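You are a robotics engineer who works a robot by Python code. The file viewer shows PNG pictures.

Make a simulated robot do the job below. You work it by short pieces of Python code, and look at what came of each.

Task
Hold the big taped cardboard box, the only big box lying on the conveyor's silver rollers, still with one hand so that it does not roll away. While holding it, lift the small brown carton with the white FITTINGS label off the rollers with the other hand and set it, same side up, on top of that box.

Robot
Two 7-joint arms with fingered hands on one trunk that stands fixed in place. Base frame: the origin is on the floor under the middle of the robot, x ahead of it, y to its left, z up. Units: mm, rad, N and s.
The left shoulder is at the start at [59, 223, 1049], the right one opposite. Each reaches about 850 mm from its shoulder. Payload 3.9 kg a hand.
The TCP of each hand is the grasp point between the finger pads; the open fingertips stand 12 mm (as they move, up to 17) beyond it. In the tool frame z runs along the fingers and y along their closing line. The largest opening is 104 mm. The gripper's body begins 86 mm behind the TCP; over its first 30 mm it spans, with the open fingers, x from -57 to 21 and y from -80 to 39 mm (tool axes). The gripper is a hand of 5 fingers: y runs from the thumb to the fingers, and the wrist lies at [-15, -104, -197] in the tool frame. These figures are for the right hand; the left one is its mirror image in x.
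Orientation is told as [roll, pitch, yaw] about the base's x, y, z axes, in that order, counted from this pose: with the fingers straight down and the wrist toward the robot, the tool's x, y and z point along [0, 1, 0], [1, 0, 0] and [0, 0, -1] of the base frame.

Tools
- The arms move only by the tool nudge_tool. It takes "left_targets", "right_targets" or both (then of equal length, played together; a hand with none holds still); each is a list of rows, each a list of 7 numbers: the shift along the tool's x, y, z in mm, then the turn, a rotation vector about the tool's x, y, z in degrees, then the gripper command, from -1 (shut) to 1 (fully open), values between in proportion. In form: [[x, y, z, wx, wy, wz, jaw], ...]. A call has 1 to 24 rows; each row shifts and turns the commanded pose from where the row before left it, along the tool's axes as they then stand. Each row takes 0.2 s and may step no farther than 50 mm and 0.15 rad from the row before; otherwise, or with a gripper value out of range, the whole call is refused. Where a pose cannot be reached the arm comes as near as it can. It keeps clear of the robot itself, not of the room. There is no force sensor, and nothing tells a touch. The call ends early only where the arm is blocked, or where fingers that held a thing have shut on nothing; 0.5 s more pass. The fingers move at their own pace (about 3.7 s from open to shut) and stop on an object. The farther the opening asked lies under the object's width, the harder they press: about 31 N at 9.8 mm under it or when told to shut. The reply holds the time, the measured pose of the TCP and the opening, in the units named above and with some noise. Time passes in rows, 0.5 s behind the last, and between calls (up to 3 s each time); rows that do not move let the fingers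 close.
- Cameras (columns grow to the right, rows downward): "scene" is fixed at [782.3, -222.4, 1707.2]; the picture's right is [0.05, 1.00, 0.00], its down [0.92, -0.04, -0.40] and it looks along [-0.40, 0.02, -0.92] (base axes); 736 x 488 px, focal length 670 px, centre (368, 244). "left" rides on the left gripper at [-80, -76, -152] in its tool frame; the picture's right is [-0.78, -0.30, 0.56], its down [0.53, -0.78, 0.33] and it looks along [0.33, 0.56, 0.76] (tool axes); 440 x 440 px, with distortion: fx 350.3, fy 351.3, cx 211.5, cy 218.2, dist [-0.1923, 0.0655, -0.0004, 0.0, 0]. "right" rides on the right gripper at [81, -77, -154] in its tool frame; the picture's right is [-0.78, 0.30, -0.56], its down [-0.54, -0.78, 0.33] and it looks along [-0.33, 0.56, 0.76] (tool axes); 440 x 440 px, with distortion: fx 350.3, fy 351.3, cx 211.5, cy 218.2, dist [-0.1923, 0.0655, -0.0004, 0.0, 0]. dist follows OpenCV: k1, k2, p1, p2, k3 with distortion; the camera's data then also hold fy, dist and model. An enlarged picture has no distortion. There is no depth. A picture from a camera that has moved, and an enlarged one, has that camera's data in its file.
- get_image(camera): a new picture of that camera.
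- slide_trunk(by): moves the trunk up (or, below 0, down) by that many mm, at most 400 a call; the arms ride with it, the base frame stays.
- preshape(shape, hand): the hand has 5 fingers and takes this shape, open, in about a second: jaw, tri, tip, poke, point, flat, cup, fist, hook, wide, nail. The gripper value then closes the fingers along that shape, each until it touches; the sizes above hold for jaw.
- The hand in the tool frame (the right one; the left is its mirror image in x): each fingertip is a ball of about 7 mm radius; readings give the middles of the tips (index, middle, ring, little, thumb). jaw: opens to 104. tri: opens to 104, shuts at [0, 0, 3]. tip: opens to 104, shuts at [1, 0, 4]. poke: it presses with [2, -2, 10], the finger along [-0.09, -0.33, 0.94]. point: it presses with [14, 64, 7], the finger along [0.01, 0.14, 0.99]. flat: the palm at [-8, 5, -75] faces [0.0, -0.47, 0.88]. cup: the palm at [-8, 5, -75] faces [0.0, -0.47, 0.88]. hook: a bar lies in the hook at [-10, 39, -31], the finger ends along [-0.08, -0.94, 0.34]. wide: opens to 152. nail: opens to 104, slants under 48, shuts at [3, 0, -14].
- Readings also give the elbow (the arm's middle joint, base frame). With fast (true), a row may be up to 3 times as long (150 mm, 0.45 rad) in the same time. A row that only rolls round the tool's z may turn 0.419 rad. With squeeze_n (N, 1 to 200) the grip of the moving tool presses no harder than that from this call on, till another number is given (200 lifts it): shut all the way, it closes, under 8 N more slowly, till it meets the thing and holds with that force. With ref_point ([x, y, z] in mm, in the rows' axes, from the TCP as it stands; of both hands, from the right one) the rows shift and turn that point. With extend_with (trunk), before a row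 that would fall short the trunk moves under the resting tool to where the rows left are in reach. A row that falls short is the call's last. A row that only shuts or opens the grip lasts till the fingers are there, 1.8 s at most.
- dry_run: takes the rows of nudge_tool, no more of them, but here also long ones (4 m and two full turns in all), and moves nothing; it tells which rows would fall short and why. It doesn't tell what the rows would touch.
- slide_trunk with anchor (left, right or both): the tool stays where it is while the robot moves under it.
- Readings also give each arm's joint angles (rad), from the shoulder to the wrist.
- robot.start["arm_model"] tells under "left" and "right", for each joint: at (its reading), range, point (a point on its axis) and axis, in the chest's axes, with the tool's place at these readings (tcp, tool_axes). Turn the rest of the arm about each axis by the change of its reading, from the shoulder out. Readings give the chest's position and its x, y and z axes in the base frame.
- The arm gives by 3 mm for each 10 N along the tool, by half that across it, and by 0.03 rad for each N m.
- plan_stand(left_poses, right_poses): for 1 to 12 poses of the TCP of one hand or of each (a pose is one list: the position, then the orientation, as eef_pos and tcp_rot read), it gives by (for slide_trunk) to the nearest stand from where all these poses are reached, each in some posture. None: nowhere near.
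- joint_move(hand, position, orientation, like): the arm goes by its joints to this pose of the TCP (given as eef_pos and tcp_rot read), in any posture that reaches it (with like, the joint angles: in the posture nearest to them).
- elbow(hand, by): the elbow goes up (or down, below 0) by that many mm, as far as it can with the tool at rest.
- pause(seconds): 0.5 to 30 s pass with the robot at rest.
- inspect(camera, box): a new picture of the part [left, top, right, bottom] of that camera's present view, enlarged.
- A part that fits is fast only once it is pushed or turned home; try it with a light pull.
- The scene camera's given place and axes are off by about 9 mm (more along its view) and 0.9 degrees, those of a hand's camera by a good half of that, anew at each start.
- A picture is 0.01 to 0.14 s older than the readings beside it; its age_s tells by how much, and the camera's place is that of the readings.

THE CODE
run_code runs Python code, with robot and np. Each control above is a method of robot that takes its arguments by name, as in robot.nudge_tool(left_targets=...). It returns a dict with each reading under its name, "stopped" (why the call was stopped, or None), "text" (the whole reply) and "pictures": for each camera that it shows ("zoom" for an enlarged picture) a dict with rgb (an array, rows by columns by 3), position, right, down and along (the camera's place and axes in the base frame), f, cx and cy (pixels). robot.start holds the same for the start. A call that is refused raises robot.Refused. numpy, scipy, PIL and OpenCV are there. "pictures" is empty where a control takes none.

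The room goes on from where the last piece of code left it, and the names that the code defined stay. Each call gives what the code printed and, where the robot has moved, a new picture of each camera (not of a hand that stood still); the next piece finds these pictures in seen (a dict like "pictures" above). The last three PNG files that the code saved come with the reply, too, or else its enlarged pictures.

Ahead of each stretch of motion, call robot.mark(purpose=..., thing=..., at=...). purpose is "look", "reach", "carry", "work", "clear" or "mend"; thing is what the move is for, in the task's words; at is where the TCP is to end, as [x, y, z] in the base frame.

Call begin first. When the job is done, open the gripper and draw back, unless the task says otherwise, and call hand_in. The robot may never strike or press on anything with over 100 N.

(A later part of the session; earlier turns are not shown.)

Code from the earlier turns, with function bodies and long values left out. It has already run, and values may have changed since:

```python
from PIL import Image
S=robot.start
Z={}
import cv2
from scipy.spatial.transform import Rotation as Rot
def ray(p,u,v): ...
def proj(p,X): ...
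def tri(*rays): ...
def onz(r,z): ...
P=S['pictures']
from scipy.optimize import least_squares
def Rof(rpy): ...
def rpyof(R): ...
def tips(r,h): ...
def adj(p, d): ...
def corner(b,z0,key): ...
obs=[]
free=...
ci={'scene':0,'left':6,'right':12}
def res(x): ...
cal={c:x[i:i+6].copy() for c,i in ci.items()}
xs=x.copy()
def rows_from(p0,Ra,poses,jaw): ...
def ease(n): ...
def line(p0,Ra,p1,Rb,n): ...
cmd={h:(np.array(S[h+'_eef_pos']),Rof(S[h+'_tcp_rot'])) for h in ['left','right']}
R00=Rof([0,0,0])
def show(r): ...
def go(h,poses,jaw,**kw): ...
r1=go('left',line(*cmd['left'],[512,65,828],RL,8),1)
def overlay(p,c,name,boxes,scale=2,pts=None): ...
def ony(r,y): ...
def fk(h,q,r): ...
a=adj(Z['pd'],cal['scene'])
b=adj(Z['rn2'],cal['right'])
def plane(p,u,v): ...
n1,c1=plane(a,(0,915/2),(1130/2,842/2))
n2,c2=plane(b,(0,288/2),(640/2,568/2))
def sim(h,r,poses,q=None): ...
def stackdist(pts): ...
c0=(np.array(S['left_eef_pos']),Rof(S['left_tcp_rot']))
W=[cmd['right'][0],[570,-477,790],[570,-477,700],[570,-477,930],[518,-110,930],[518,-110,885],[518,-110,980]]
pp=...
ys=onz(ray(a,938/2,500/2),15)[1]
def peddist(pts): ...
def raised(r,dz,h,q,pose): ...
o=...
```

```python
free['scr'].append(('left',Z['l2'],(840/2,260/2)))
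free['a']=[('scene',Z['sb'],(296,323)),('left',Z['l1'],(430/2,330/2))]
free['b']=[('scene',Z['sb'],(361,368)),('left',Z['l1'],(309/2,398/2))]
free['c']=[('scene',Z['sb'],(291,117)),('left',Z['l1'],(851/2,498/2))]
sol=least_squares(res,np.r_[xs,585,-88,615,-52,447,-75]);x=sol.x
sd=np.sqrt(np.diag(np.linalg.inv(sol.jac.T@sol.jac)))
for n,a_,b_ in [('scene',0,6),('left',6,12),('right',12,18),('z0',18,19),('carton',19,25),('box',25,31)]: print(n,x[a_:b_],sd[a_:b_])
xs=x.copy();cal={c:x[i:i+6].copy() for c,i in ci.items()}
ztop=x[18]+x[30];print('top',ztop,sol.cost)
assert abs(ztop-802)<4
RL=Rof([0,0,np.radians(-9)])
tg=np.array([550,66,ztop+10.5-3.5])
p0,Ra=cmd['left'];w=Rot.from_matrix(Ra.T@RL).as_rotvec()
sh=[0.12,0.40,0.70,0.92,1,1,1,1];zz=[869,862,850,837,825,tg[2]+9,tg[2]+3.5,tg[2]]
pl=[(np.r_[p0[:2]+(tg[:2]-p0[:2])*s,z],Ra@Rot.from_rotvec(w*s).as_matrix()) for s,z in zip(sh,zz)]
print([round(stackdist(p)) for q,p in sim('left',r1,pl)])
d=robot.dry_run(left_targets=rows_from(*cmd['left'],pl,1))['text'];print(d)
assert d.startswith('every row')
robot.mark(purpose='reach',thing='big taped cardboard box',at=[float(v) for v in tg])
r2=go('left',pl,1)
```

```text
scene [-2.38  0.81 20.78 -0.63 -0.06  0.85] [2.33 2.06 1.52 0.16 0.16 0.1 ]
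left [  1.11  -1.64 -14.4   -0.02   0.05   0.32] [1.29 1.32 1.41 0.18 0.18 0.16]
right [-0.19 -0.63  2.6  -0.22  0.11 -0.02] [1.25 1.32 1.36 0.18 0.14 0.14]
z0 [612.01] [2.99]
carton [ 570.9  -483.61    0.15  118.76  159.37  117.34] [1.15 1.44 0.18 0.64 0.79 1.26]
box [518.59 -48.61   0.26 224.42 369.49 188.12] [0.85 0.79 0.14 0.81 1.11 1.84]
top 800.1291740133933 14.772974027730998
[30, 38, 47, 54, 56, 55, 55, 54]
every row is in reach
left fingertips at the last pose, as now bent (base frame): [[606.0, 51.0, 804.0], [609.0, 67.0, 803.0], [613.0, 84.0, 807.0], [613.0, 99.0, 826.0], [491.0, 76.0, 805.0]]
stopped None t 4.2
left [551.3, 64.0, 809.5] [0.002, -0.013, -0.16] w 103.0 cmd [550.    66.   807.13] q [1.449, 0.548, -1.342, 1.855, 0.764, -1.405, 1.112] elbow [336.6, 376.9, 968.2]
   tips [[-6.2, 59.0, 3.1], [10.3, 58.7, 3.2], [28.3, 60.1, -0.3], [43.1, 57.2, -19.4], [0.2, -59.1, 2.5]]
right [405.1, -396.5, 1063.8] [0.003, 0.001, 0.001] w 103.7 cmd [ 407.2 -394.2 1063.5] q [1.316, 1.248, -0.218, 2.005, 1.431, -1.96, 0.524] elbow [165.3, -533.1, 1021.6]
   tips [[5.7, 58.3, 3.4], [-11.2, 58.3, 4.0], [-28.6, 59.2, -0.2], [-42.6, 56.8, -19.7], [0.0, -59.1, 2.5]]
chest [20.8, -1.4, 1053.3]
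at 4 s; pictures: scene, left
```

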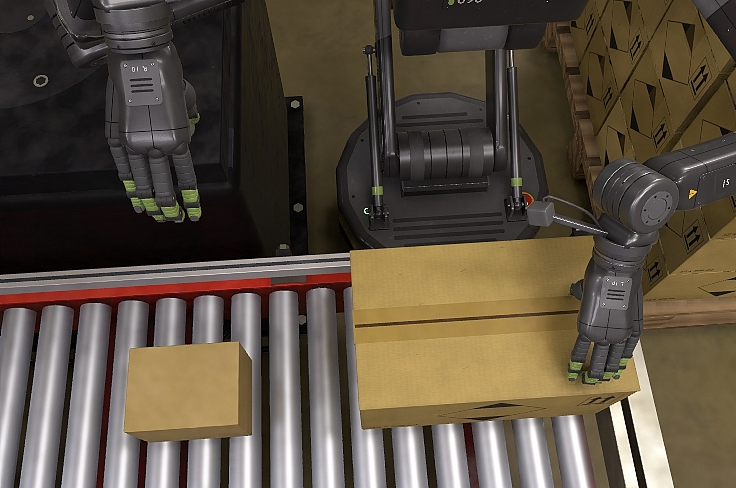

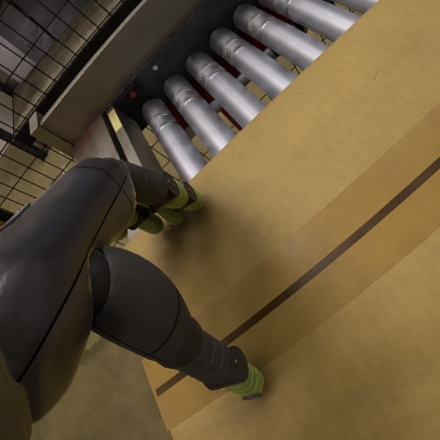

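```python
tg2=tg-[0,0,4]
robot.mark(purpose='work',thing='big taped cardboard box',at=[float(v) for v in tg2])
r3=go('left',[(tg-[0,0,2],RL),(tg2,RL)],1)
print(r3['text'])
Z['l3']=robot.inspect(camera='left',box=[100,150,340,420])['pictures']['zoom']
overlay(Z['l3'],'left','z_l3.png',[])
```

```text
stopped None t 4.9
left [550.8, 64.6, 808.6] [0.002, -0.023, -0.16] w 103.8 cmd [550.    66.   803.13] q [1.443, 0.552, -1.342, 1.859, 0.75, -1.4, 1.114] elbow [336.1, 376.2, 968.0]
   tips [[-6.2, 59.0, 3.1], [11.0, 59.4, 4.2], [28.3, 60.1, -0.3], [43.1, 57.2, -19.4], [0.3, -60.3, 2.3]]
right [404.2, -396.1, 1064.4] [0.003, 0.001, 0.001] w 103.7 cmd [ 407.2 -394.2 1063.5] q [1.316, 1.248, -0.218, 2.005, 1.429, -1.96, 0.524] elbow [165.3, -533.1, 1021.6]
   tips [[5.7, 58.3, 3.4], [-11.2, 58.3, 4.0], [-28.6, 59.2, -0.2], [-42.6, 56.8, -19.7], [0.0, -59.1, 2.5]]
chest [18.7, -1.6, 1053.9]
time: 4.9
left_eef_pos: [550.8, 64.6, 808.6]
left_tcp_rot: [0.002, -0.023, -0.16]
left_width: 103.8
left_shape: jaw
left_fingertips: [[-6.2, 59.0, 3.1], [11.0, 59.4, 4.2], [28.3, 60.1, -0.3], [43.1, 57.2, -19.4], [0.3, -60.3, 2.3]]
left_joint angles: [1.443, 0.552, -1.342, 1.859, 0.75, -1.4, 1.114]
left_elbow: [336.1, 376.2, 968.0]
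right_eef_pos: [404.2, -396.1, 1064.4]
right_tcp_rot: [0.003, 0.001, 0.001]
right_width: 103.7
right_shape: jaw
right_fingertips: [[5.7, 58.3, 3.4], [-11.2, 58.3, 4.0], [-28.6, 59.2, -0.2], [-42.6, 56.8, -19.7], [0.0, -59.1, 2.5]]
right_joint angles: [1.316, 1.248, -0.218, 2.005, 1.429, -1.96, 0.524]
right_elbow: [165.3, -533.1, 1021.6]
left joints allow a turn about the tool's z of: [3.491, -2.269]
trunk travel left (down, up): [-173.0, 219.0]
chest position: [18.7, -1.6, 1053.9]
chest axes: [[0.9855, 0.0002, -0.1695], [0.0, 1.0, 0.0013], [0.1695, -0.0013, 0.9855]]
at 5 s; pictures: scene, z_l3.png
```

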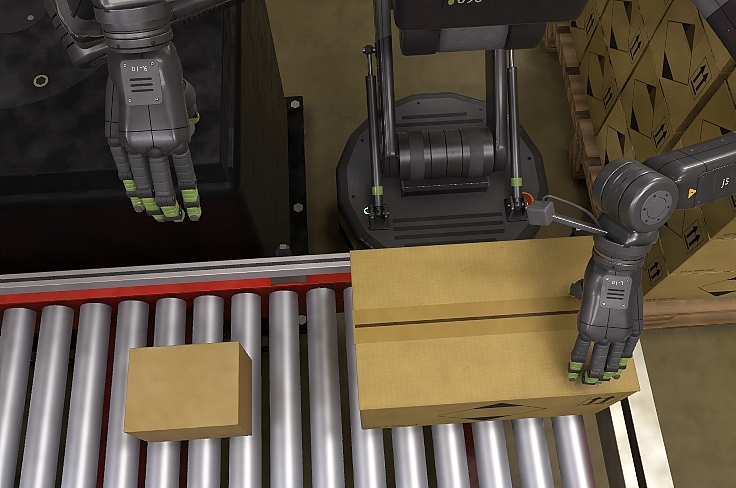

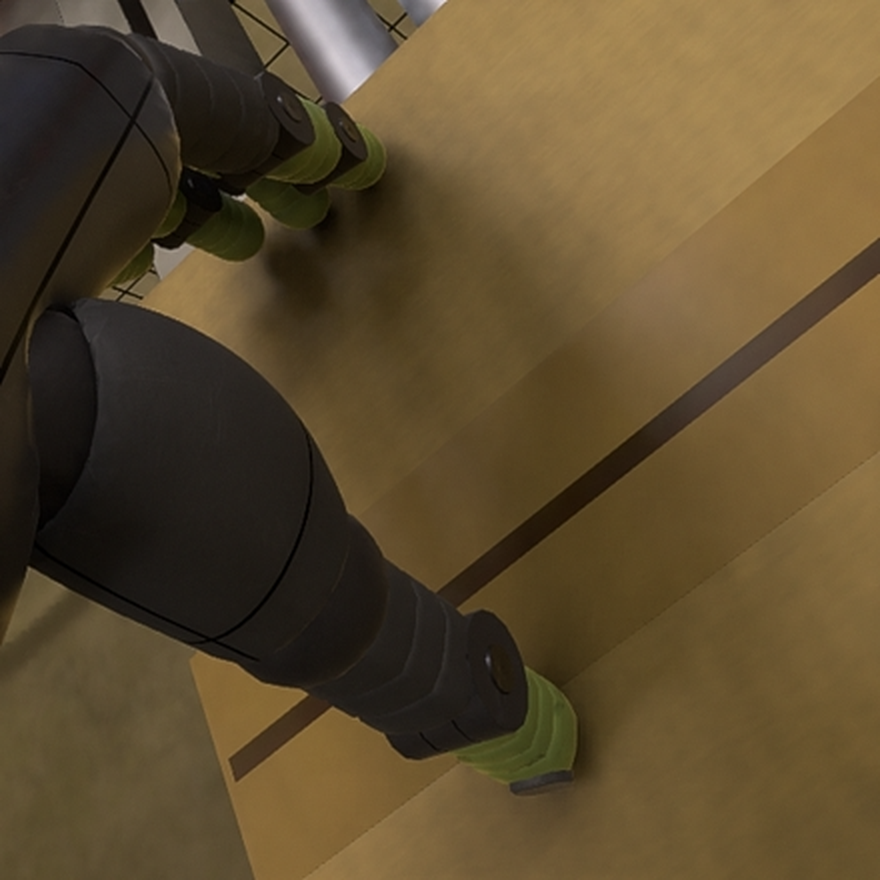

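```python
cmd['right']=(np.array([404.6,-395.8,1064.4]),Rof(r3['right_tcp_rot']))
def jac(h,q,r):
    pts,Rc=fk(h,q,r);J=np.zeros((6,7));E=np.zeros(7)
    for i in range(7):
        q2=q.copy();q2[i]+=1e-4;p2,R2=fk(h,q2,r)
        J[:,i]=np.r_[(p2[-1]-pts[-1])/300,Rot.from_matrix(R2@Rc.T).as_rotvec()]/1e-4;E[i]=(p2[3,2]-pts[3,2])/1e-4
    return J,E
def swivel(h,r,by):
    q=np.array(r[h+'_joint angles'],float)
    for k in range(30):
        J,E=jac(h,q,r);n=np.linalg.svd(J)[2][-1];q=q+n*(by/30)/(E@n)
    return q
W=[cmd['right'][0],[570,-478,780],[570,-478,700],[570,-478,920],[518,-116,920],[518,-116,885],[518,-116,970]]
pp=[]
for i in range(len(W)-1): pp+=line(W[i],R00,W[i+1],R00,4)
for by in [60,90,120,150]:
    q=swivel('right',r3,by);print(by,q,fk('right',q,r3)[0][3])
    for (q,p),w in zip(sim('right',r3,pp,q)[3::4],W[1:]): print('  R',w,q,p[3],round(peddist(p)))
```

```text
60 [ 2.36  1.48 -1.46  2.    1.61 -1.65  0.54] [  96.62 -547.31 1079.25]
  R [570, -478, 780] [ 1.8   1.27 -1.87  1.48  1.43 -0.71  0.3 ] [ 171.32 -530.54 1048.83] 164
  R [570, -478, 700] [ 1.64  1.2  -1.93  1.39  1.39 -0.5   0.35] [ 191.01 -521.78 1027.85] 116
  R [570, -478, 920] [ 2.05  1.28 -1.75  1.48  1.51 -1.07  0.23] [ 165.81 -530.96 1079.06] 212
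  R [518, -116, 920] [ 2.07  0.68 -1.73  2.    1.19 -1.36  1.38] [ 309.43 -414.49 1132.01] 248
  R [518, -116, 885] [ 2.01  0.68 -1.77  2.02  1.11 -1.32  1.43] [ 314.14 -414.66 1115.76] 242
  R [518, -116, 970] [ 2.16  0.67 -1.68  1.95  1.31 -1.41  1.31] [ 302.83 -411.95 1154.35] 254
90 [ 3.39  1.43 -2.58  2.    1.69 -1.52  0.53] [  68.49 -545.72 1106.87]
  R [570, -478, 780] [ 2.33  1.1  -2.66  1.48  1.71 -0.43  0.31] [ 195.89 -511.41 1119.57] 193
  R [570, -478, 700] [ 2.09  1.02 -2.66  1.39  1.68 -0.22  0.38] [ 229.89 -498.25 1091.76] 147
  R [570, -478, 920] [ 2.64  1.12 -2.6   1.48  1.82 -0.79  0.19] [ 163.55 -514.33 1154.74] 245
  R [518, -116, 920] [ 2.6   0.43 -2.4   2.    1.44 -0.82  1.54] [ 264.84 -348.74 1268.07] 263
  R [518, -116, 885] [ 2.53  0.41 -2.43  2.02  1.3  -0.8   1.65] [ 281.2  -343.31 1254.6 ] 263
  R [518, -116, 970] [ 2.68  0.46 -2.35  1.95  1.61 -0.88  1.37] [ 243.85 -354.66 1282.96] 263
120 [ 3.67  1.32 -2.94  2.    1.76 -1.39  0.51] [  44.59 -539.38 1134.65]
  R [570, -478, 780] [ 2.35  1.08 -2.72  1.48  1.75 -0.4   0.29] [ 199.25 -508.03 1126.2 ] 195
  R [570, -478, 700] [ 2.11  1.   -2.71  1.39  1.73 -0.19  0.36] [ 233.87 -494.88 1096.56] 149
  R [570, -478, 920] [ 2.67  1.1  -2.66  1.48  1.86 -0.76  0.18] [ 164.34 -511.08 1162.48] 247
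  R [518, -116, 920] [ 2.64  0.39 -2.46  2.    1.46 -0.76  1.55] [ 259.31 -336.5  1279.57] 263
  R [518, -116, 885] [ 2.57  0.37 -2.49  2.02  1.32 -0.74  1.68] [ 276.58 -330.33 1266.37] 263
  R [518, -116, 970] [ 2.72  0.42 -2.41  1.95  1.65 -0.82  1.37] [ 237.47 -344.01 1293.45] 263
150 [ 3.75  1.21 -3.1   2.    1.84 -1.27  0.49] [  24.85 -528.99 1162.51]
  R [570, -478, 780] [ 2.36  1.07 -2.74  1.48  1.76 -0.39  0.29] [ 200.64 -506.59 1128.82] 196
  R [570, -478, 700] [ 2.11  0.99 -2.73  1.39  1.74 -0.18  0.36] [ 235.43 -493.52 1098.39] 149
  R [570, -478, 920] [ 2.68  1.09 -2.69  1.48  1.87 -0.75  0.18] [ 164.72 -509.68 1165.59] 248
  R [518, -116, 920] [ 2.66  0.37 -2.48  2.    1.48 -0.74  1.55] [ 256.87 -330.87 1284.33] 263
  R [518, -116, 885] [ 2.59  0.35 -2.51  2.02  1.33 -0.71  1.69] [ 274.5  -324.34 1271.26] 263
  R [518, -116, 970] [ 2.74  0.4  -2.43  1.95  1.66 -0.8   1.37] [ 234.73 -339.19 1297.74] 263
at 5 s; pictures: none, as the robot has not moved
```

```python
pr=line(*cmd['right'],[571,-478,880],R00,9)
print([round(peddist(p)) for q,p in sim('right',r3,pr)])
d=robot.dry_run(right_targets=rows_from(*cmd['right'],pr,1))['text'];print(d)
assert d.startswith('every row')
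robot.mark(purpose='reach',thing='small brown carton with the FITTINGS label',at=[571,-478,695])
r4=robot.preshape(shape='wide',hand='right');show(r4)
r5=go('right',pr,1)
```

```text
[167, 161, 152, 142, 129, 117, 107, 100, 98]
every row is in reach
right fingertips at the last pose, as now bent (base frame): [[628.0, -472.0, 879.0], [629.0, -489.0, 878.0], [629.0, -506.0, 882.0], [627.0, -520.0, 901.0], [511.0, -477.0, 880.0]]
stopped None t 5.8
left [551.0, 64.4, 808.6] [0.002, -0.025, -0.16] w 103.9 cmd [550.    66.   803.13] q [1.443, 0.552, -1.342, 1.861, 0.749, -1.4, 1.115] elbow [336.1, 376.2, 968.0]
   tips [[-6.2, 59.0, 3.1], [11.0, 59.4, 4.2], [28.3, 60.1, -0.3], [43.1, 57.2, -19.4], [0.3, -60.3, 2.3]]
right [404.3, -396.1, 1064.4] [0.003, 0.001, 0.001] w 150.0 cmd [ 404.6 -395.8 1064.4] q [1.318, 1.248, -0.218, 2.005, 1.429, -1.96, 0.524] elbow [165.3, -533.1, 1021.6]
   tips [[7.0, 82.1, -14.0], [-10.5, 80.9, -11.5], [-28.3, 80.7, -13.9], [-43.6, 74.3, -32.5], [0.2, -84.1, -14.7]]
chest [18.8, -1.6, 1053.8]
stopped None t 9.0
left [550.6, 64.2, 808.6] [0.0, -0.021, -0.16] w 94.8 cmd [550.    66.   803.13] q [1.456, 0.553, -1.36, 1.859, 0.756, -1.391, 1.124] elbow [337.6, 377.4, 971.1]
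   tips [[-6.2, 59.0, 3.1], [11.1, 60.3, 3.8], [28.3, 60.1, -0.3], [43.1, 57.2, -19.4], [0.0, -55.5, 2.3]]
right [570.9, -478.2, 883.8] [0.003, 0.001, 0.001] w 151.8 cmd [ 571. -478.  880.] q [1.018, 1.089, -0.408, 1.499, 1.105, -1.379, 0.122] elbow [188.8, -512.3, 959.2]
   tips [[6.4, 83.6, -14.7], [-11.6, 82.6, -12.5], [-28.0, 82.8, -17.9], [-45.4, 75.4, -34.8], [0.2, -84.1, -14.7]]
chest [18.6, -2.1, 1055.1]
at 9 s; pictures: scene, right, left
```

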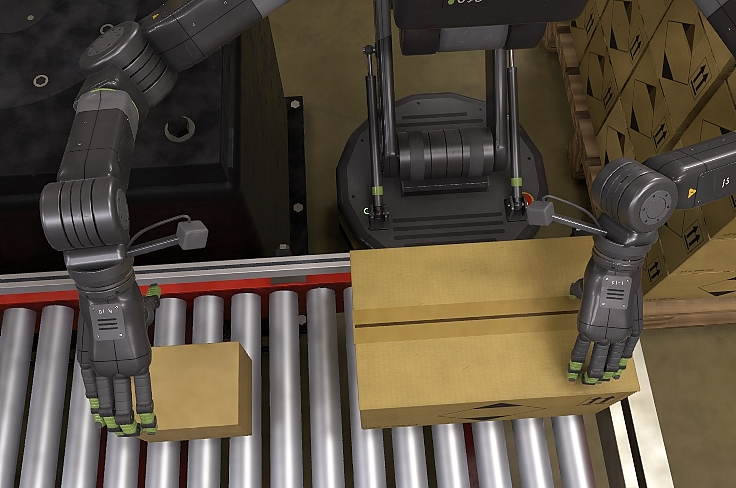

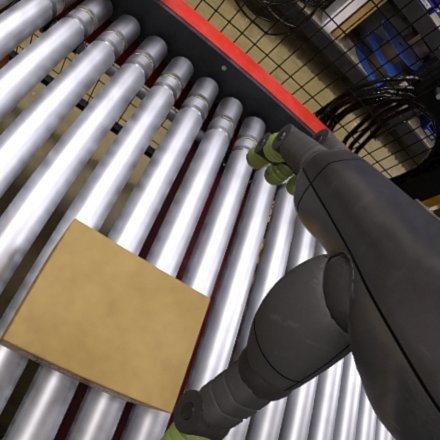

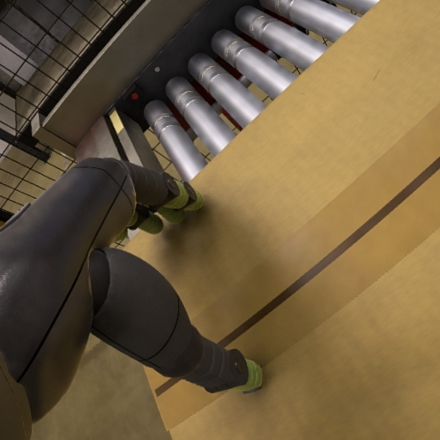

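```python
print(r5['text'])
a=adj(Z['pd'],cal['scene']);b=adj(Z['rn2'],cal['right'])
print('front face at floor',onz(ray(b,300/2,668/2),15),'side',onz(ray(a,938/2,500/2),15))
for z in (760,800,850,880): print(z,onz(ray(a,712/2,530/2),z),onz(ray(b,222/2,860/2),z),'| plate bottom',onz(ray(a,740/2,590/2),z),onz(ray(b,195/2,810/2),z))
P5=dict(seen)
Z['rc5']=robot.inspect(camera='right',box=[0,200,230,430])['pictures']['zoom']
overlay(Z['rc5'],'right','z_rc5.png',[(xs[19:25],xs[18])])
Z['el']=robot.inspect(camera='scene',box=[0,0,300,220])['pictures']['zoom']
aa=(255*(Z['el']['rgb']/255.)**0.55).astype(np.uint8);Image.fromarray(aa).resize((1472,976),Image.LANCZOS).save('z_el.png')
print(peddist(fk('right',r5['right_joint angles'],r5)[0]),fk('right',r5['right_joint angles'],r5)[0])
```

```text
time: 9.0
left_eef_pos: [550.6, 64.2, 808.6]
left_tcp_rot: [0.0, -0.021, -0.16]
left_width: 94.8
left_shape: jaw
left_fingertips: [[-6.2, 59.0, 3.1], [11.1, 60.3, 3.8], [28.3, 60.1, -0.3], [43.1, 57.2, -19.4], [0.0, -55.5, 2.3]]
left_joint angles: [1.456, 0.553, -1.36, 1.859, 0.756, -1.391, 1.124]
left_elbow: [337.6, 377.4, 971.1]
right_eef_pos: [570.9, -478.2, 883.8]
right_tcp_rot: [0.003, 0.001, 0.001]
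right_width: 151.8
right_shape: wide
right_fingertips: [[6.4, 83.6, -14.7], [-11.6, 82.6, -12.5], [-28.0, 82.8, -17.9], [-45.4, 75.4, -34.8], [0.2, -84.1, -14.7]]
right_joint angles: [1.018, 1.089, -0.408, 1.499, 1.105, -1.379, 0.122]
right_elbow: [188.8, -512.3, 959.2]
right joints allow a turn about the tool's z of: [2.618, -1.396]
trunk travel left (down, up): [-173.0, 219.0]
chest position: [18.6, -2.1, 1055.1]
chest axes: [[0.9856, 0.0003, -0.1691], [0.0, 1.0, 0.0014], [0.1691, -0.0014, 0.9856]]
front face at floor [ 291.74 -618.85   15.  ] side [-230.65 -403.98   15.  ]
760 [ 226.72 -434.4   760.  ] [ 266.41 -436.08  760.  ] | plate bottom [ 260.83 -420.06  760.  ] [ 275.27 -422.43  760.  ]
800 [ 250.34 -425.34  800.  ] [ 271.95 -425.64  800.  ] | plate bottom [ 282.98 -411.62  800.  ] [ 280.04 -413.18  800.  ]
850 [ 279.86 -414.03  850.  ] [ 278.88 -412.59  850.  ] | plate bottom [ 310.67 -401.08  850.  ] [ 286.   -401.63  850.  ]
880 [ 297.58 -407.24  880.  ] [ 283.04 -404.76  880.  ] | plate bottom [ 327.28 -394.75  880.  ] [ 289.58 -394.7   880.  ]
105.96408244112729 [[  56.35 -154.09 1049.02]
 [  56.37 -223.59 1049.02]
 [  90.52 -310.71 1019.04]
 [ 187.76 -510.22  957.96]
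 [ 279.8  -516.61  993.23]
 [ 463.37 -491.93 1082.53]
 [ 496.54 -491.97 1038.61]
 [ 567.89 -476.89  885.29]]
at 12 s; pictures: z_rc5.png, z_el.png
```

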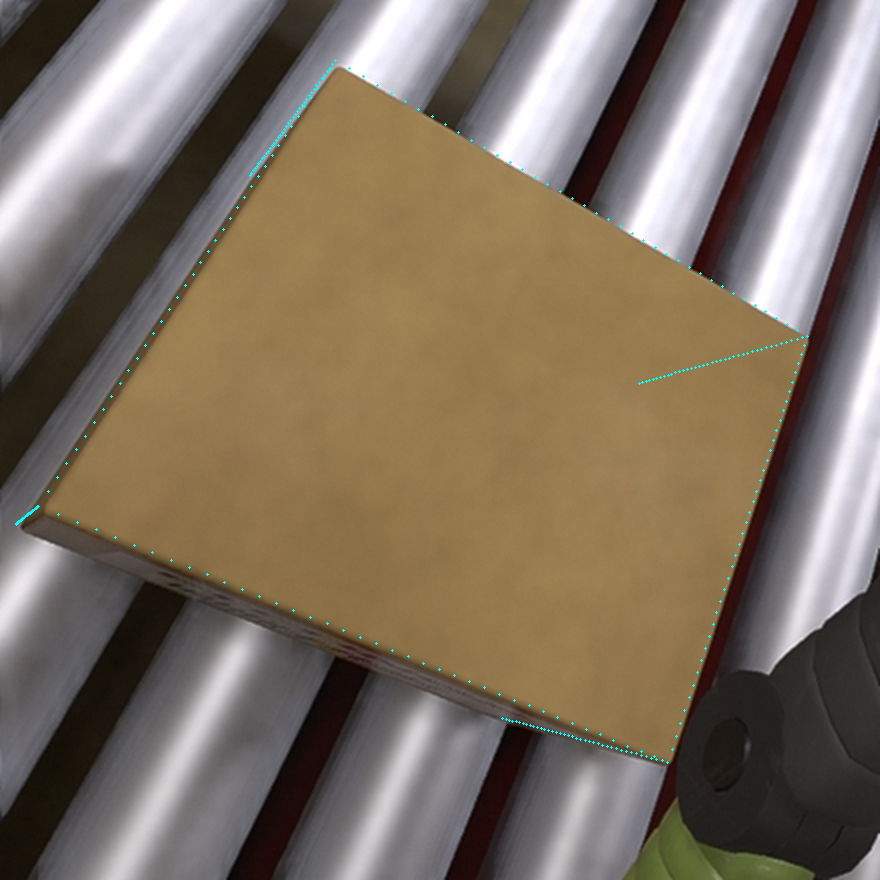

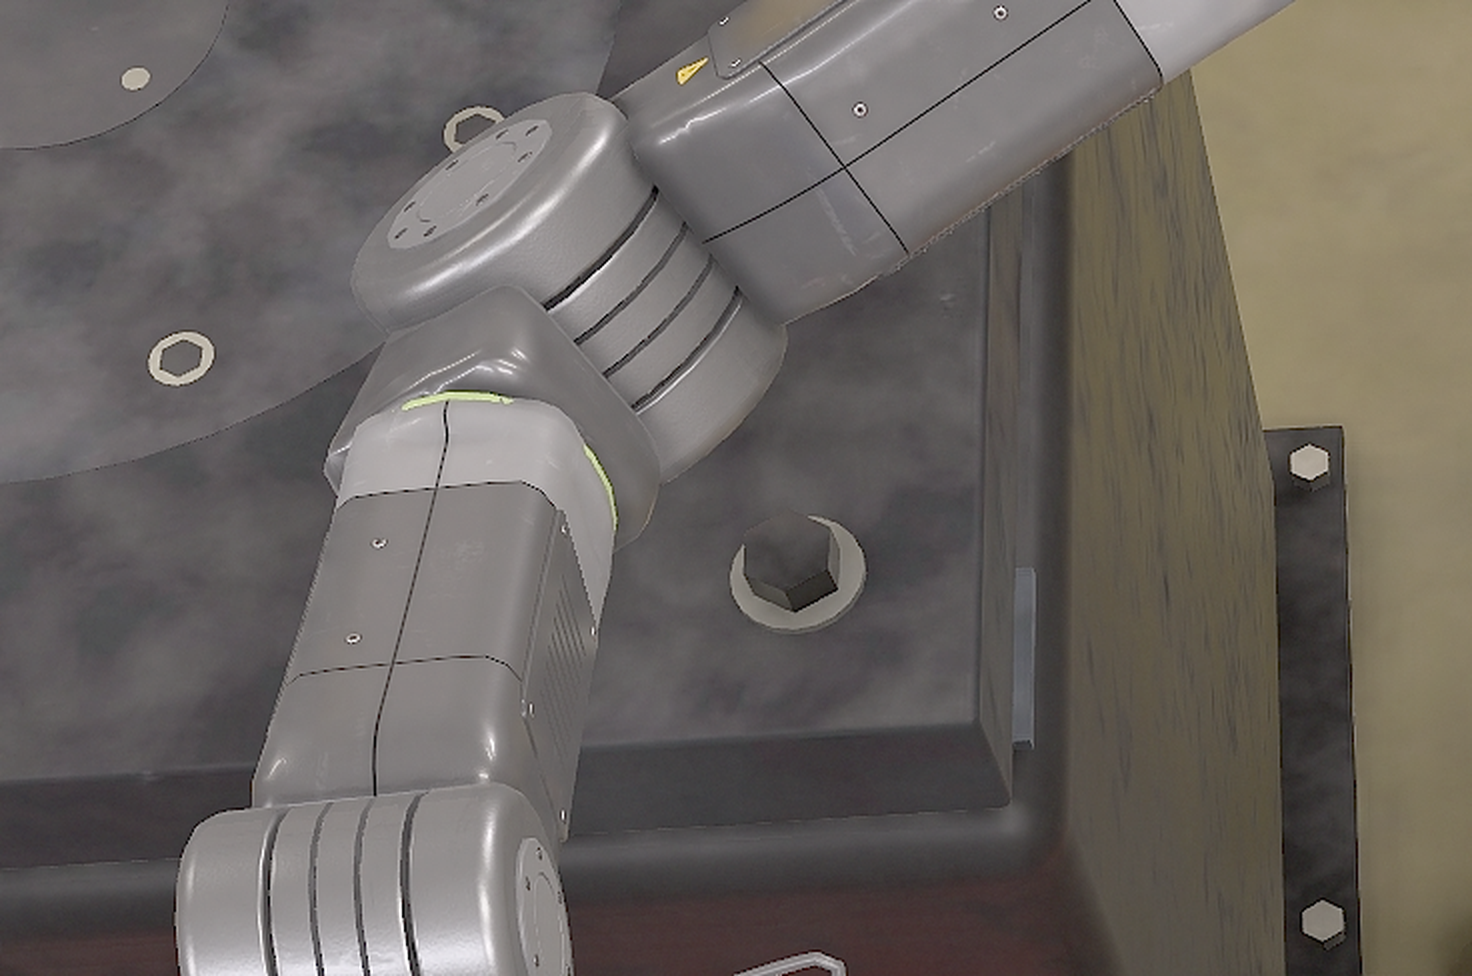

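```python
for k,uv in {'fl':(338/2,65/2),'fr':(808/2,339/2),'nr':(668/2,764/2),'nl':(44/2,511/2),'nl_b':(20/2,527/2)}.items(): obs.append(('right',Z['rc5'],'c',k,uv,1.3))
sol=least_squares(res,xs);x=sol.x;sd=np.sqrt(np.diag(np.linalg.inv(sol.jac.T@sol.jac)))
for n,a_,b_ in [('right',12,18),('z0',18,19),('carton',19,25),('box',25,31)]: print(n,x[a_:b_],sd[a_:b_])
xs=x.copy();cal={c:x[i:i+6].copy() for c,i in ci.items()}
print('tops',x[18]+x[24],x[18]+x[30])
def side(p,h,r,xx):
    q=adj(p,cal[h]);yy,zz=np.meshgrid(np.arange(-110,110,0.25),np.arange(-110,25,0.25))
    T=np.stack([np.full(yy.size,xx),yy.ravel(),zz.ravel()],1)
    X=np.array(r[h+'_eef_pos'])+T@Rof(r[h+'_tcp_rot']).T
    uv=proj(q,X).reshape(*yy.shape,2).astype(np.float32)
    im=cv2.remap((255*(p['rgb']/255.)**0.6).astype(np.uint8),uv[...,0],uv[...,1],cv2.INTER_CUBIC)
    for y in range(-100,101,20): cv2.line(im,((y+110)*4,0),((y+110)*4,540),(0,255,255) if y else (255,0,0),1)
    for z in range(-100,21,20): cv2.line(im,(0,(z+110)*4),(880,(z+110)*4),(0,255,255) if z else (255,0,0),1)
    return im
Image.fromarray(np.concatenate([side(P['right'],'right',S,4),side(P5['right'],'right',r5,4)],0)).save('prof.png')
```

```text
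right [-0.49 -1.53  2.38 -0.43  0.15  0.02] [1.02 1.04 1.26 0.1  0.09 0.14]
z0 [610.2] [2.38]
carton [ 570.43 -484.69    0.09  119.07  159.67  117.55] [0.93 1.   0.15 0.54 0.65 1.24]
box [518.57 -48.84   0.22 224.53 369.86 189.4 ] [0.81 0.75 0.13 0.77 1.02 1.47]
tops 727.7506195122572 799.5947328790861
at 12 s; pictures: prof.png
```

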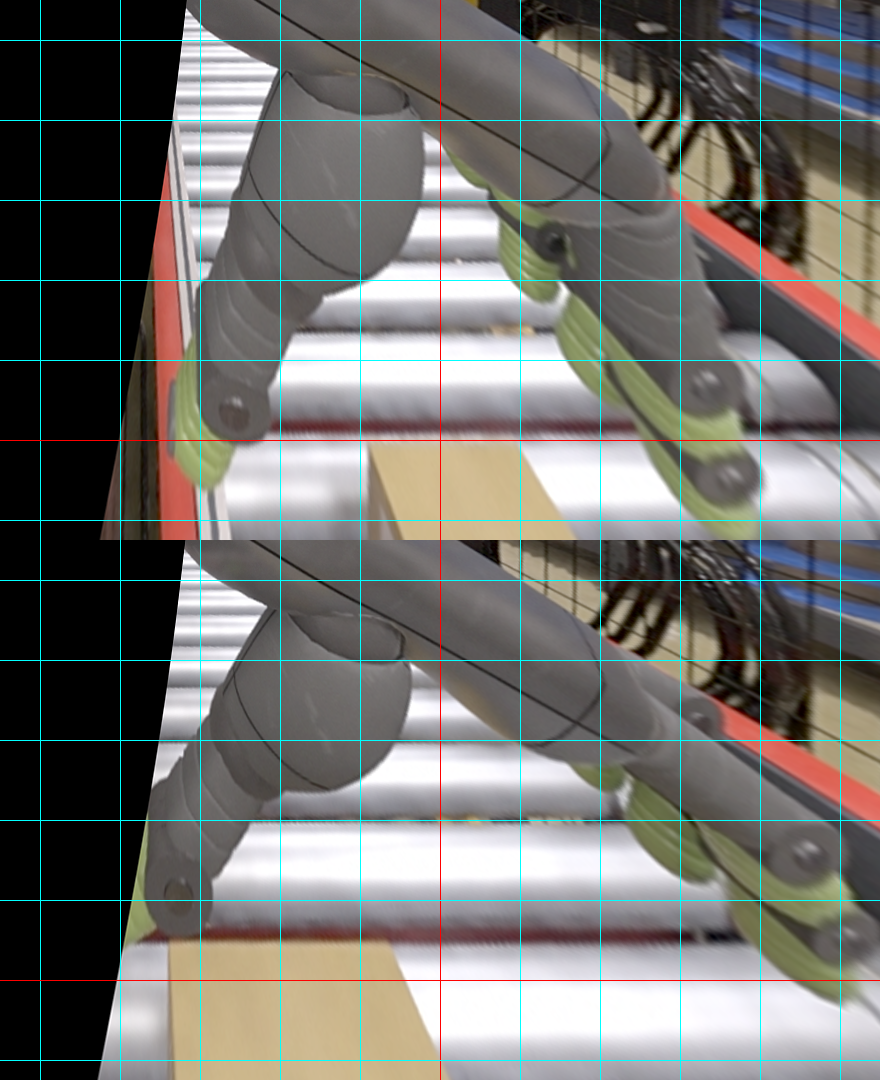

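```python
W=[np.array(r5['right_eef_pos']),[569,-479,707],[569,-479,930],[517,-116,930],[517,-116,895],[517,-116,980]]
pp=[]
for i in range(len(W)-1): pp+=line(W[i],R00,W[i+1],R00,4)
for by in [90,110,130]:
    q=swivel('right',r5,by);print(by,q,fk('right',q,r5)[0][3])
    for (q,p),w in zip(sim('right',r5,pp,q)[3::4],W[1:]): print('  R',w,q,p[3],round(peddist(p)))
```

```text
90 [ 1.69  1.3  -1.41  1.5   1.41 -1.05  0.23] [ 163.34 -533.85 1047.19]
  R [569, -479, 707] [ 1.39  1.23 -1.56  1.4   1.31 -0.61  0.31] [ 177.18 -525.59 1005.28] 106
  R [569, -479, 930] [ 1.78  1.28 -1.37  1.48  1.43 -1.18  0.21] [ 169.53 -531.54 1057.53] 201
  R [517, -116, 930] [ 1.85  0.68 -1.43  2.    1.11 -1.55  1.29] [ 320.82 -415.42 1080.29] 222
  R [517, -116, 895] [ 1.79  0.69 -1.48  2.03  1.03 -1.51  1.33] [ 320.55 -417.79 1063.1 ] 209
  R [517, -116, 980] [ 1.93  0.66 -1.38  1.95  1.21 -1.61  1.24] [ 320.71 -409.89 1104.9 ] 237
110 [ 1.94  1.3  -1.72  1.5   1.48 -0.98  0.25] [ 160.75 -534.22 1066.95]
  R [569, -479, 707] [ 1.62  1.22 -1.87  1.4   1.38 -0.53  0.34] [ 185.73 -524.43 1027.28] 117
  R [569, -479, 930] [ 2.02  1.28 -1.69  1.48  1.5  -1.1   0.22] [ 165.28 -531.8  1078.24] 212
  R [517, -116, 930] [ 2.05  0.69 -1.68  2.    1.2  -1.39  1.36] [ 309.89 -415.93 1129.29] 247
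  R [517, -116, 895] [ 1.99  0.69 -1.72  2.03  1.11 -1.36  1.41] [ 313.93 -416.66 1113.03] 241
  R [517, -116, 980] [ 2.14  0.67 -1.63  1.95  1.31 -1.45  1.29] [ 304.2 -412.6 1151.8] 253
130 [ 2.17  1.29 -2.03  1.5   1.55 -0.91  0.25] [ 159.06 -533.   1086.86]
  R [569, -479, 707] [ 1.82  1.18 -2.16  1.4   1.45 -0.44  0.37] [ 195.89 -520.65 1048.91] 128
  R [569, -479, 930] [ 2.25  1.26 -1.99  1.48  1.58 -1.02  0.22] [ 162.21 -530.12 1099.52] 222
  R [517, -116, 930] [ 2.25  0.65 -1.92  2.    1.28 -1.23  1.42] [ 296.66 -406.79 1177.11] 260
  R [517, -116, 895] [ 2.19  0.64 -1.96  2.03  1.19 -1.2   1.48] [ 304.85 -405.82 1161.98] 258
  R [517, -116, 980] [ 2.33  0.65 -1.87  1.95  1.41 -1.28  1.33] [ 285.67 -405.7  1197.24] 262
at 12 s; pictures: none, as the robot has not moved
```

```python
robot.mark(purpose='reach',thing='small brown carton with the FITTINGS label',at=[569,-479,707])
r6=robot.elbow(hand='right',by=90);show(r6)
assert r6['right_elbow'][2]>1030
pm=np.array(r6['right_eef_pos']);cmd['right']=(pm,Rof(r6['right_tcp_rot']))
pr=line(*cmd['right'],[569,-479,712],R00,8)
d=robot.dry_run(right_targets=rows_from(*cmd['right'],pr,1))['text'];print(d)
assert d.startswith('every row')
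r7=go('right',pr,1)
```

```text
stopped None t 14.6
left [551.0, 63.9, 808.9] [0.0, -0.021, -0.16] w 93.6 cmd [550.    66.   803.13] q [1.457, 0.553, -1.358, 1.859, 0.759, -1.393, 1.122] elbow [337.9, 379.7, 970.5]
   tips [[-6.2, 59.0, 3.1], [11.1, 59.0, 4.0], [28.3, 60.1, -0.3], [43.1, 57.2, -19.4], [-1.2, -56.1, 0.7]]
right [570.8, -478.5, 883.9] [0.004, 0.001, 0.001] w 151.8 cmd [ 571. -478.  880.] q [1.637, 1.292, -1.332, 1.501, 1.395, -1.077, 0.23] elbow [168.9, -530.7, 1043.5]
   tips [[6.4, 83.6, -14.7], [-11.6, 82.6, -12.5], [-28.0, 82.8, -17.9], [-45.4, 75.4, -34.8], [0.2, -84.1, -14.7]]
chest [20.5, -2.6, 1055.1]
every row is in reach
right fingertips at the last pose, as now bent (base frame): [[652.0, -473.0, 725.0], [652.0, -490.0, 723.0], [651.0, -507.0, 727.0], [643.0, -524.0, 745.0], [485.0, -478.0, 725.0]]
stopped None t 17.4
left [550.8, 63.9, 808.8] [0.001, -0.024, -0.161] w 100.2 cmd [550.    66.   803.13] q [1.454, 0.553, -1.36, 1.859, 0.752, -1.389, 1.124] elbow [335.4, 377.7, 969.1]
   tips [[-6.2, 59.0, 3.1], [11.1, 59.0, 4.0], [28.3, 60.1, -0.3], [43.1, 57.2, -19.4], [0.1, -59.7, 1.1]]
right [570.4, -478.6, 709.2] [-0.002, 0.001, -0.007] w 151.8 cmd [ 569. -479.  712.] q [1.33, 1.229, -1.468, 1.408, 1.279, -0.642, 0.314] elbow [177.5, -527.9, 1000.4]
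   tips [[6.4, 83.6, -14.7], [-11.6, 82.6, -12.5], [-28.0, 82.8, -17.9], [-45.4, 75.4, -34.8], [0.2, -84.1, -14.7]]
chest [19.2, -1.9, 1055.7]
at 17 s; pictures: scene, right, left
```

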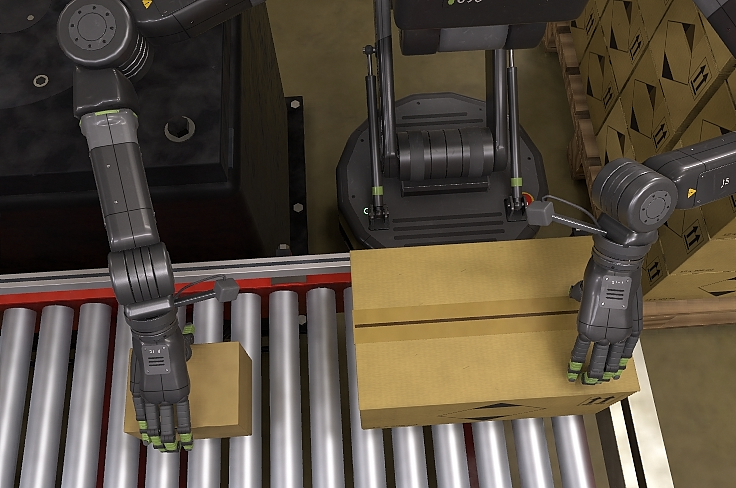

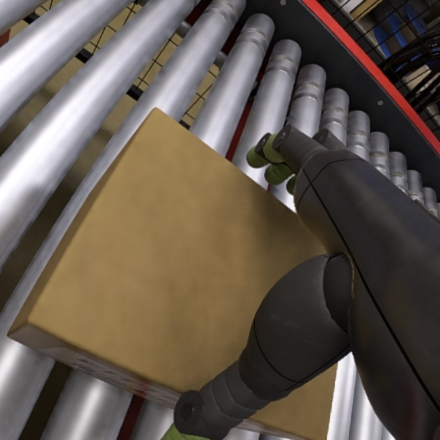

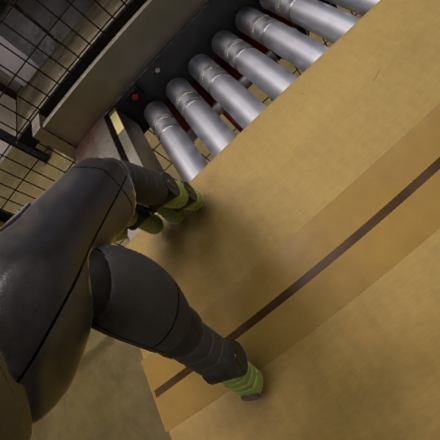

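```python
P7=dict(seen)
cmd['right']=(np.array([570.,-478.6,708.8]),R00)
overlay(P7['right'],'right','o_r.png',[(xs[19:25],xs[18])],pts=tips(r7,'right'))
for k,uv in {'fl':(155,107),'nl':(24,322),'nl_b':(6,335)}.items(): obs.append(('right',P7['right'],'c',k,uv,1.0))
sol=least_squares(res,xs);x=sol.x;sd=np.sqrt(np.diag(np.linalg.inv(sol.jac.T@sol.jac)))
for n,a_,b_ in [('right',12,18),('z0',18,19),('carton',19,25),('box',25,31)]: print(n,x[a_:b_],sd[a_:b_])
print('tops',x[18]+x[24],x[18]+x[30],sol.cost)
```

```text
right [ 1.17 -1.38  3.34 -0.51 -0.13  0.11] [0.9  0.95 1.24 0.06 0.06 0.12]
z0 [607.79] [1.95]
carton [ 570.04 -484.59    0.    119.4   160.03  118.76] [0.92 0.87 0.15 0.49 0.52 1.18]
box [518.53 -48.33   0.2  224.68 370.22 190.98] [0.8  0.73 0.13 0.76 0.98 1.23]
tops 726.5495771578185 798.7619981478562 26.749159693108332
at 17 s; pictures: o_r.png
```

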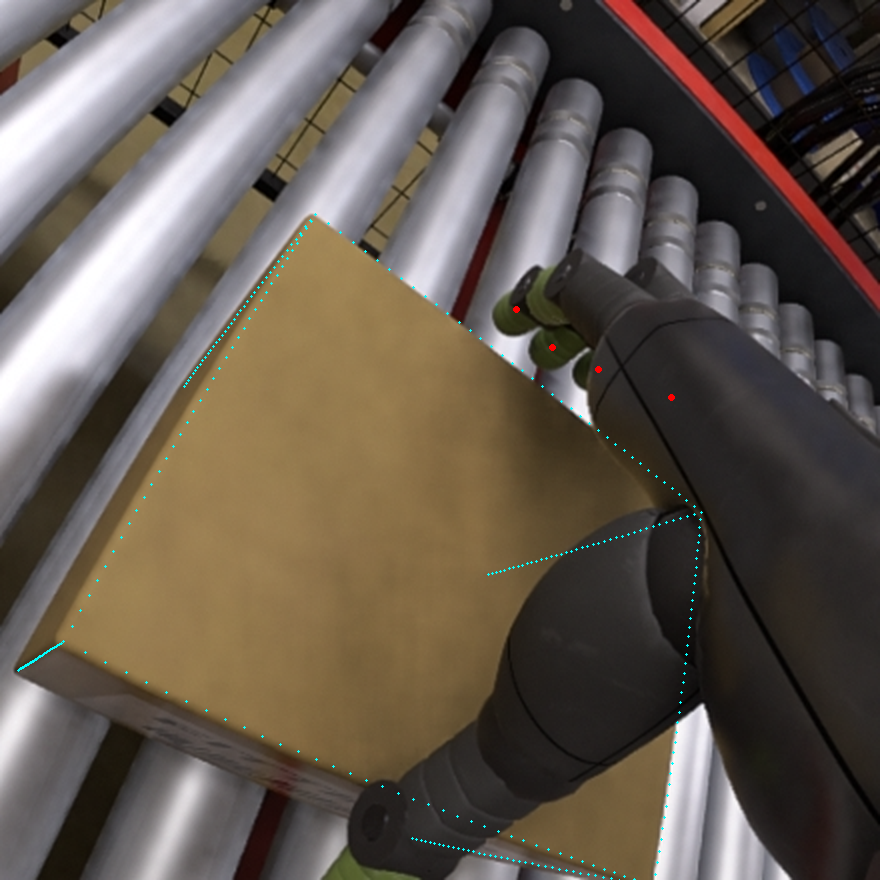

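```python
obs=obs[:-3]
for k,uv in {'fl':(155.5,107),'nl':(28,321),'nl_b':(7,333.5)}.items(): obs.append(('right',P7['right'],'c',k,uv,1.0))
sol=least_squares(res,xs);x=sol.x;xs=x.copy();cal={c:x[i:i+6].copy() for c,i in ci.items()}
print(x[18:31],'tops',x[18]+x[24],x[18]+x[30],sol.cost)
g=np.array([568.5,-479,706])
robot.mark(purpose='reach',thing='small brown carton with the FITTINGS label',at=[float(v) for v in g])
r8=go('right',[(g,R00),(g,R00)],[0.9,-1],squeeze_n=25)
Z['g']=robot.inspect(camera='right',box=[120,120,440,440])['pictures']['zoom']
Z['gs']=robot.inspect(camera='scene',box=[90,310,290,470])['pictures']['zoom']
overlay(Z['g'],'right','z_g.png',[(xs[19:25],xs[18])],pts=tips(r8,'right'))
overlay(Z['gs'],'scene','z_gs.png',[(xs[19:25],xs[18])],pts=tips(r8,'right'))
```

```text
[ 608.78  570.31 -484.69    0.04  119.22  159.99  118.09  518.6   -48.53    0.22  224.65  370.09  190.3 ] tops 726.869353760249 799.077983402216 20.14921279338567
stopped None t 22.8
left [550.7, 63.8, 808.9] [0.0, -0.024, -0.162] w 99.0 cmd [550.    66.   803.13] q [1.456, 0.552, -1.36, 1.857, 0.754, -1.389, 1.122] elbow [335.4, 377.7, 969.1]
   tips [[-6.2, 59.0, 3.1], [11.1, 59.0, 4.0], [28.3, 60.1, -0.3], [43.1, 57.2, -19.4], [0.6, -60.2, 2.0]]
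right [567.4, -478.5, 709.3] [-0.004, 0.005, -0.008] w 151.0 cmd [ 568.5 -479.   706. ] q [1.328, 1.232, -1.468, 1.412, 1.279, -0.642, 0.314] elbow [173.9, -523.9, 1000.3]
   tips [[5.5, 80.4, -12.0], [-10.8, 81.0, -12.0], [-28.1, 76.6, -11.6], [-44.1, 72.4, -30.0], [1.0, -80.8, -13.2]]
chest [18.8, -1.7, 1055.7]
at 24 s; pictures: scene, z_g.png, z_gs.png
```

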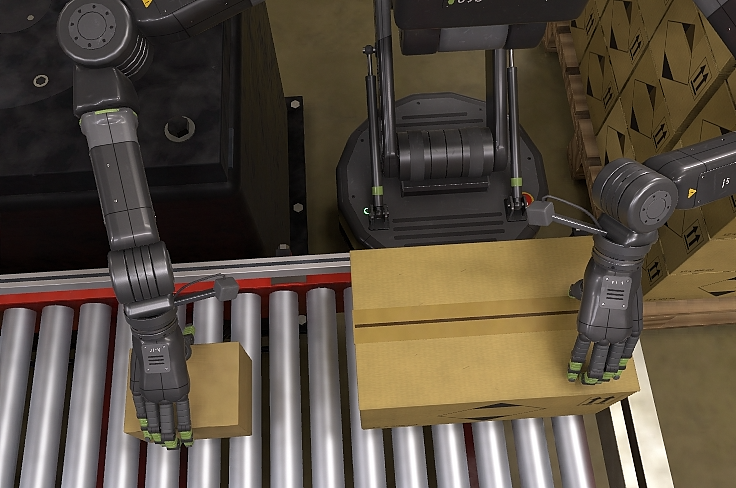

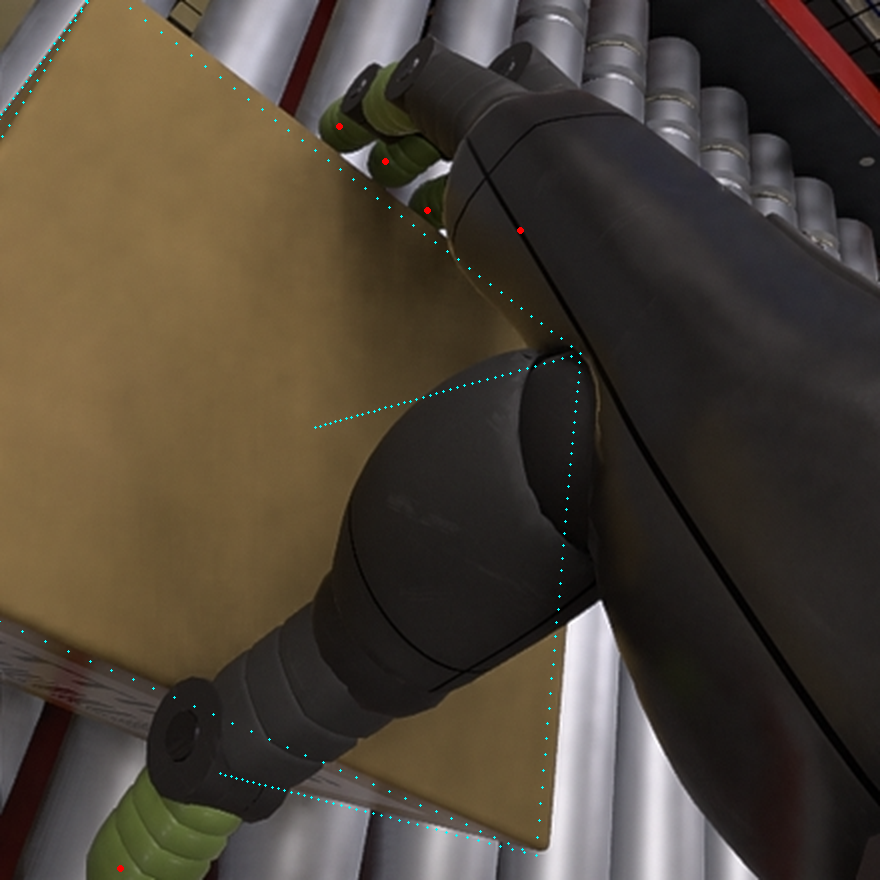

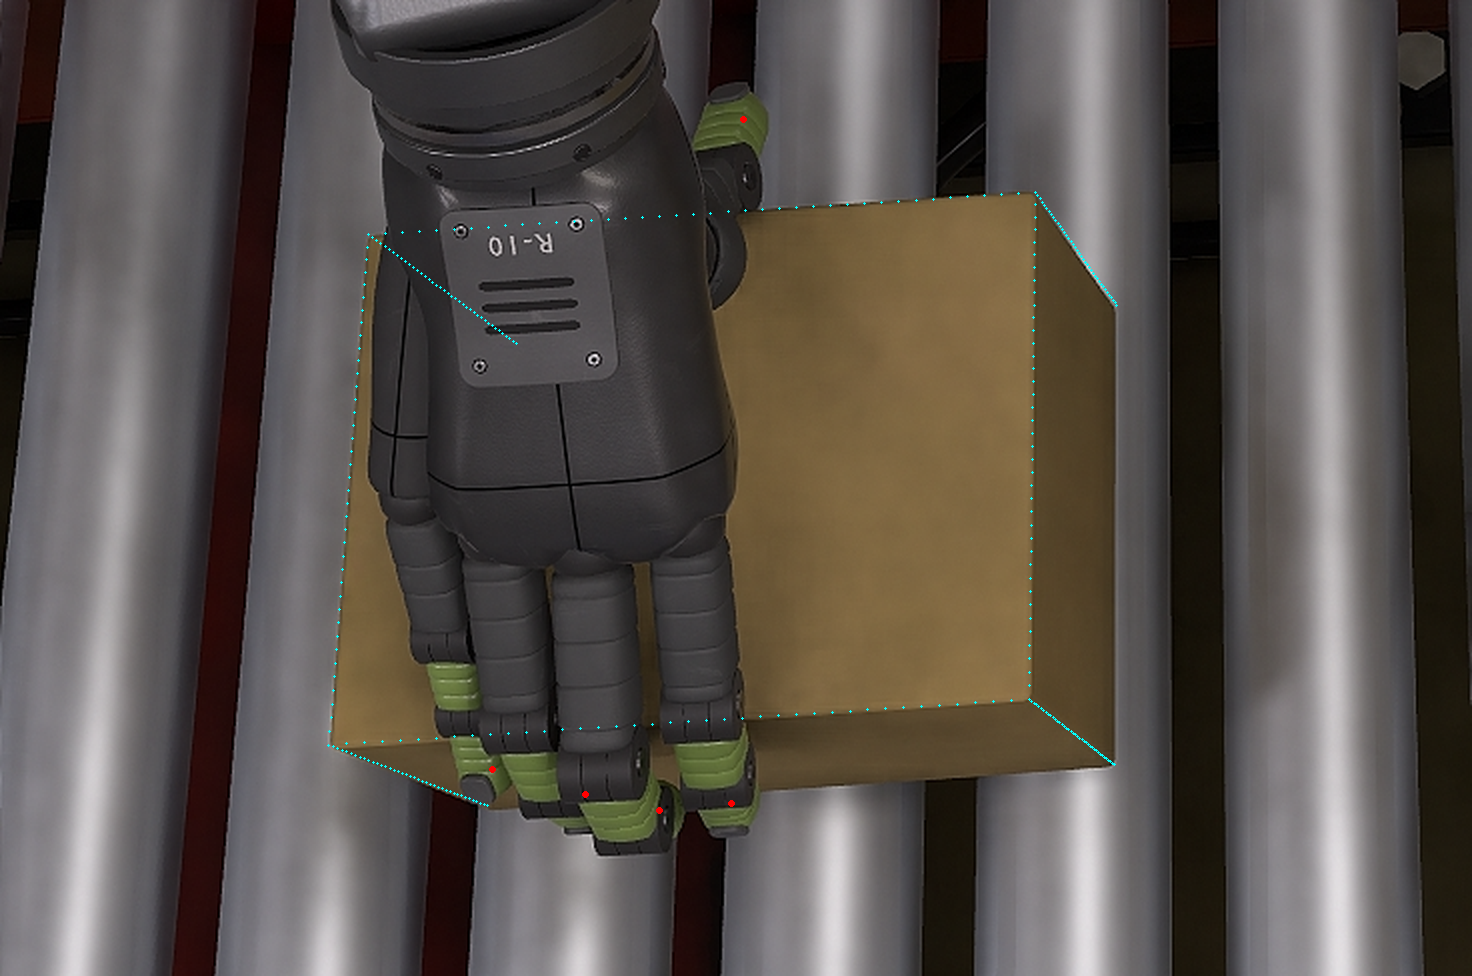

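```python
print(r8['text'])
gi=robot.get_image(camera='right');print(gi['text']);print(gi.keys())
overlay(gi['pictures']['right'],'right','o_r.png',[(xs[19:25],xs[18])],pts=tips(r8,'right'))
```

```text
time: 22.8
left_eef_pos: [550.7, 63.8, 808.9]
left_tcp_rot: [0.0, -0.024, -0.162]
left_width: 99.0
left_shape: jaw
left_fingertips: [[-6.2, 59.0, 3.1], [11.1, 59.0, 4.0], [28.3, 60.1, -0.3], [43.1, 57.2, -19.4], [0.6, -60.2, 2.0]]
left_joint angles: [1.456, 0.552, -1.36, 1.857, 0.754, -1.389, 1.122]
left_elbow: [335.4, 377.7, 969.1]
right_eef_pos: [567.4, -478.5, 709.3]
right_tcp_rot: [-0.004, 0.005, -0.008]
right_width: 151.0
right_shape: wide
right_fingertips: [[5.5, 80.4, -12.0], [-10.8, 81.0, -12.0], [-28.1, 76.6, -11.6], [-44.1, 72.4, -30.0], [1.0, -80.8, -13.2]]
right_joint angles: [1.328, 1.232, -1.468, 1.412, 1.279, -0.642, 0.314]
right_elbow: [173.9, -523.9, 1000.3]
right joints allow a turn about the tool's z of: [2.443, -1.222]
trunk travel left (down, up): [-173.0, 219.0]
chest position: [18.8, -1.7, 1055.7]
chest axes: [[0.9857, 0.0002, -0.1687], [0.0, 1.0, 0.0012], [0.1687, -0.0012, 0.9857]]
taken
dict_keys(['stopped', 'text', 'taken', 'pictures'])
at 26 s; pictures: o_r.png
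```

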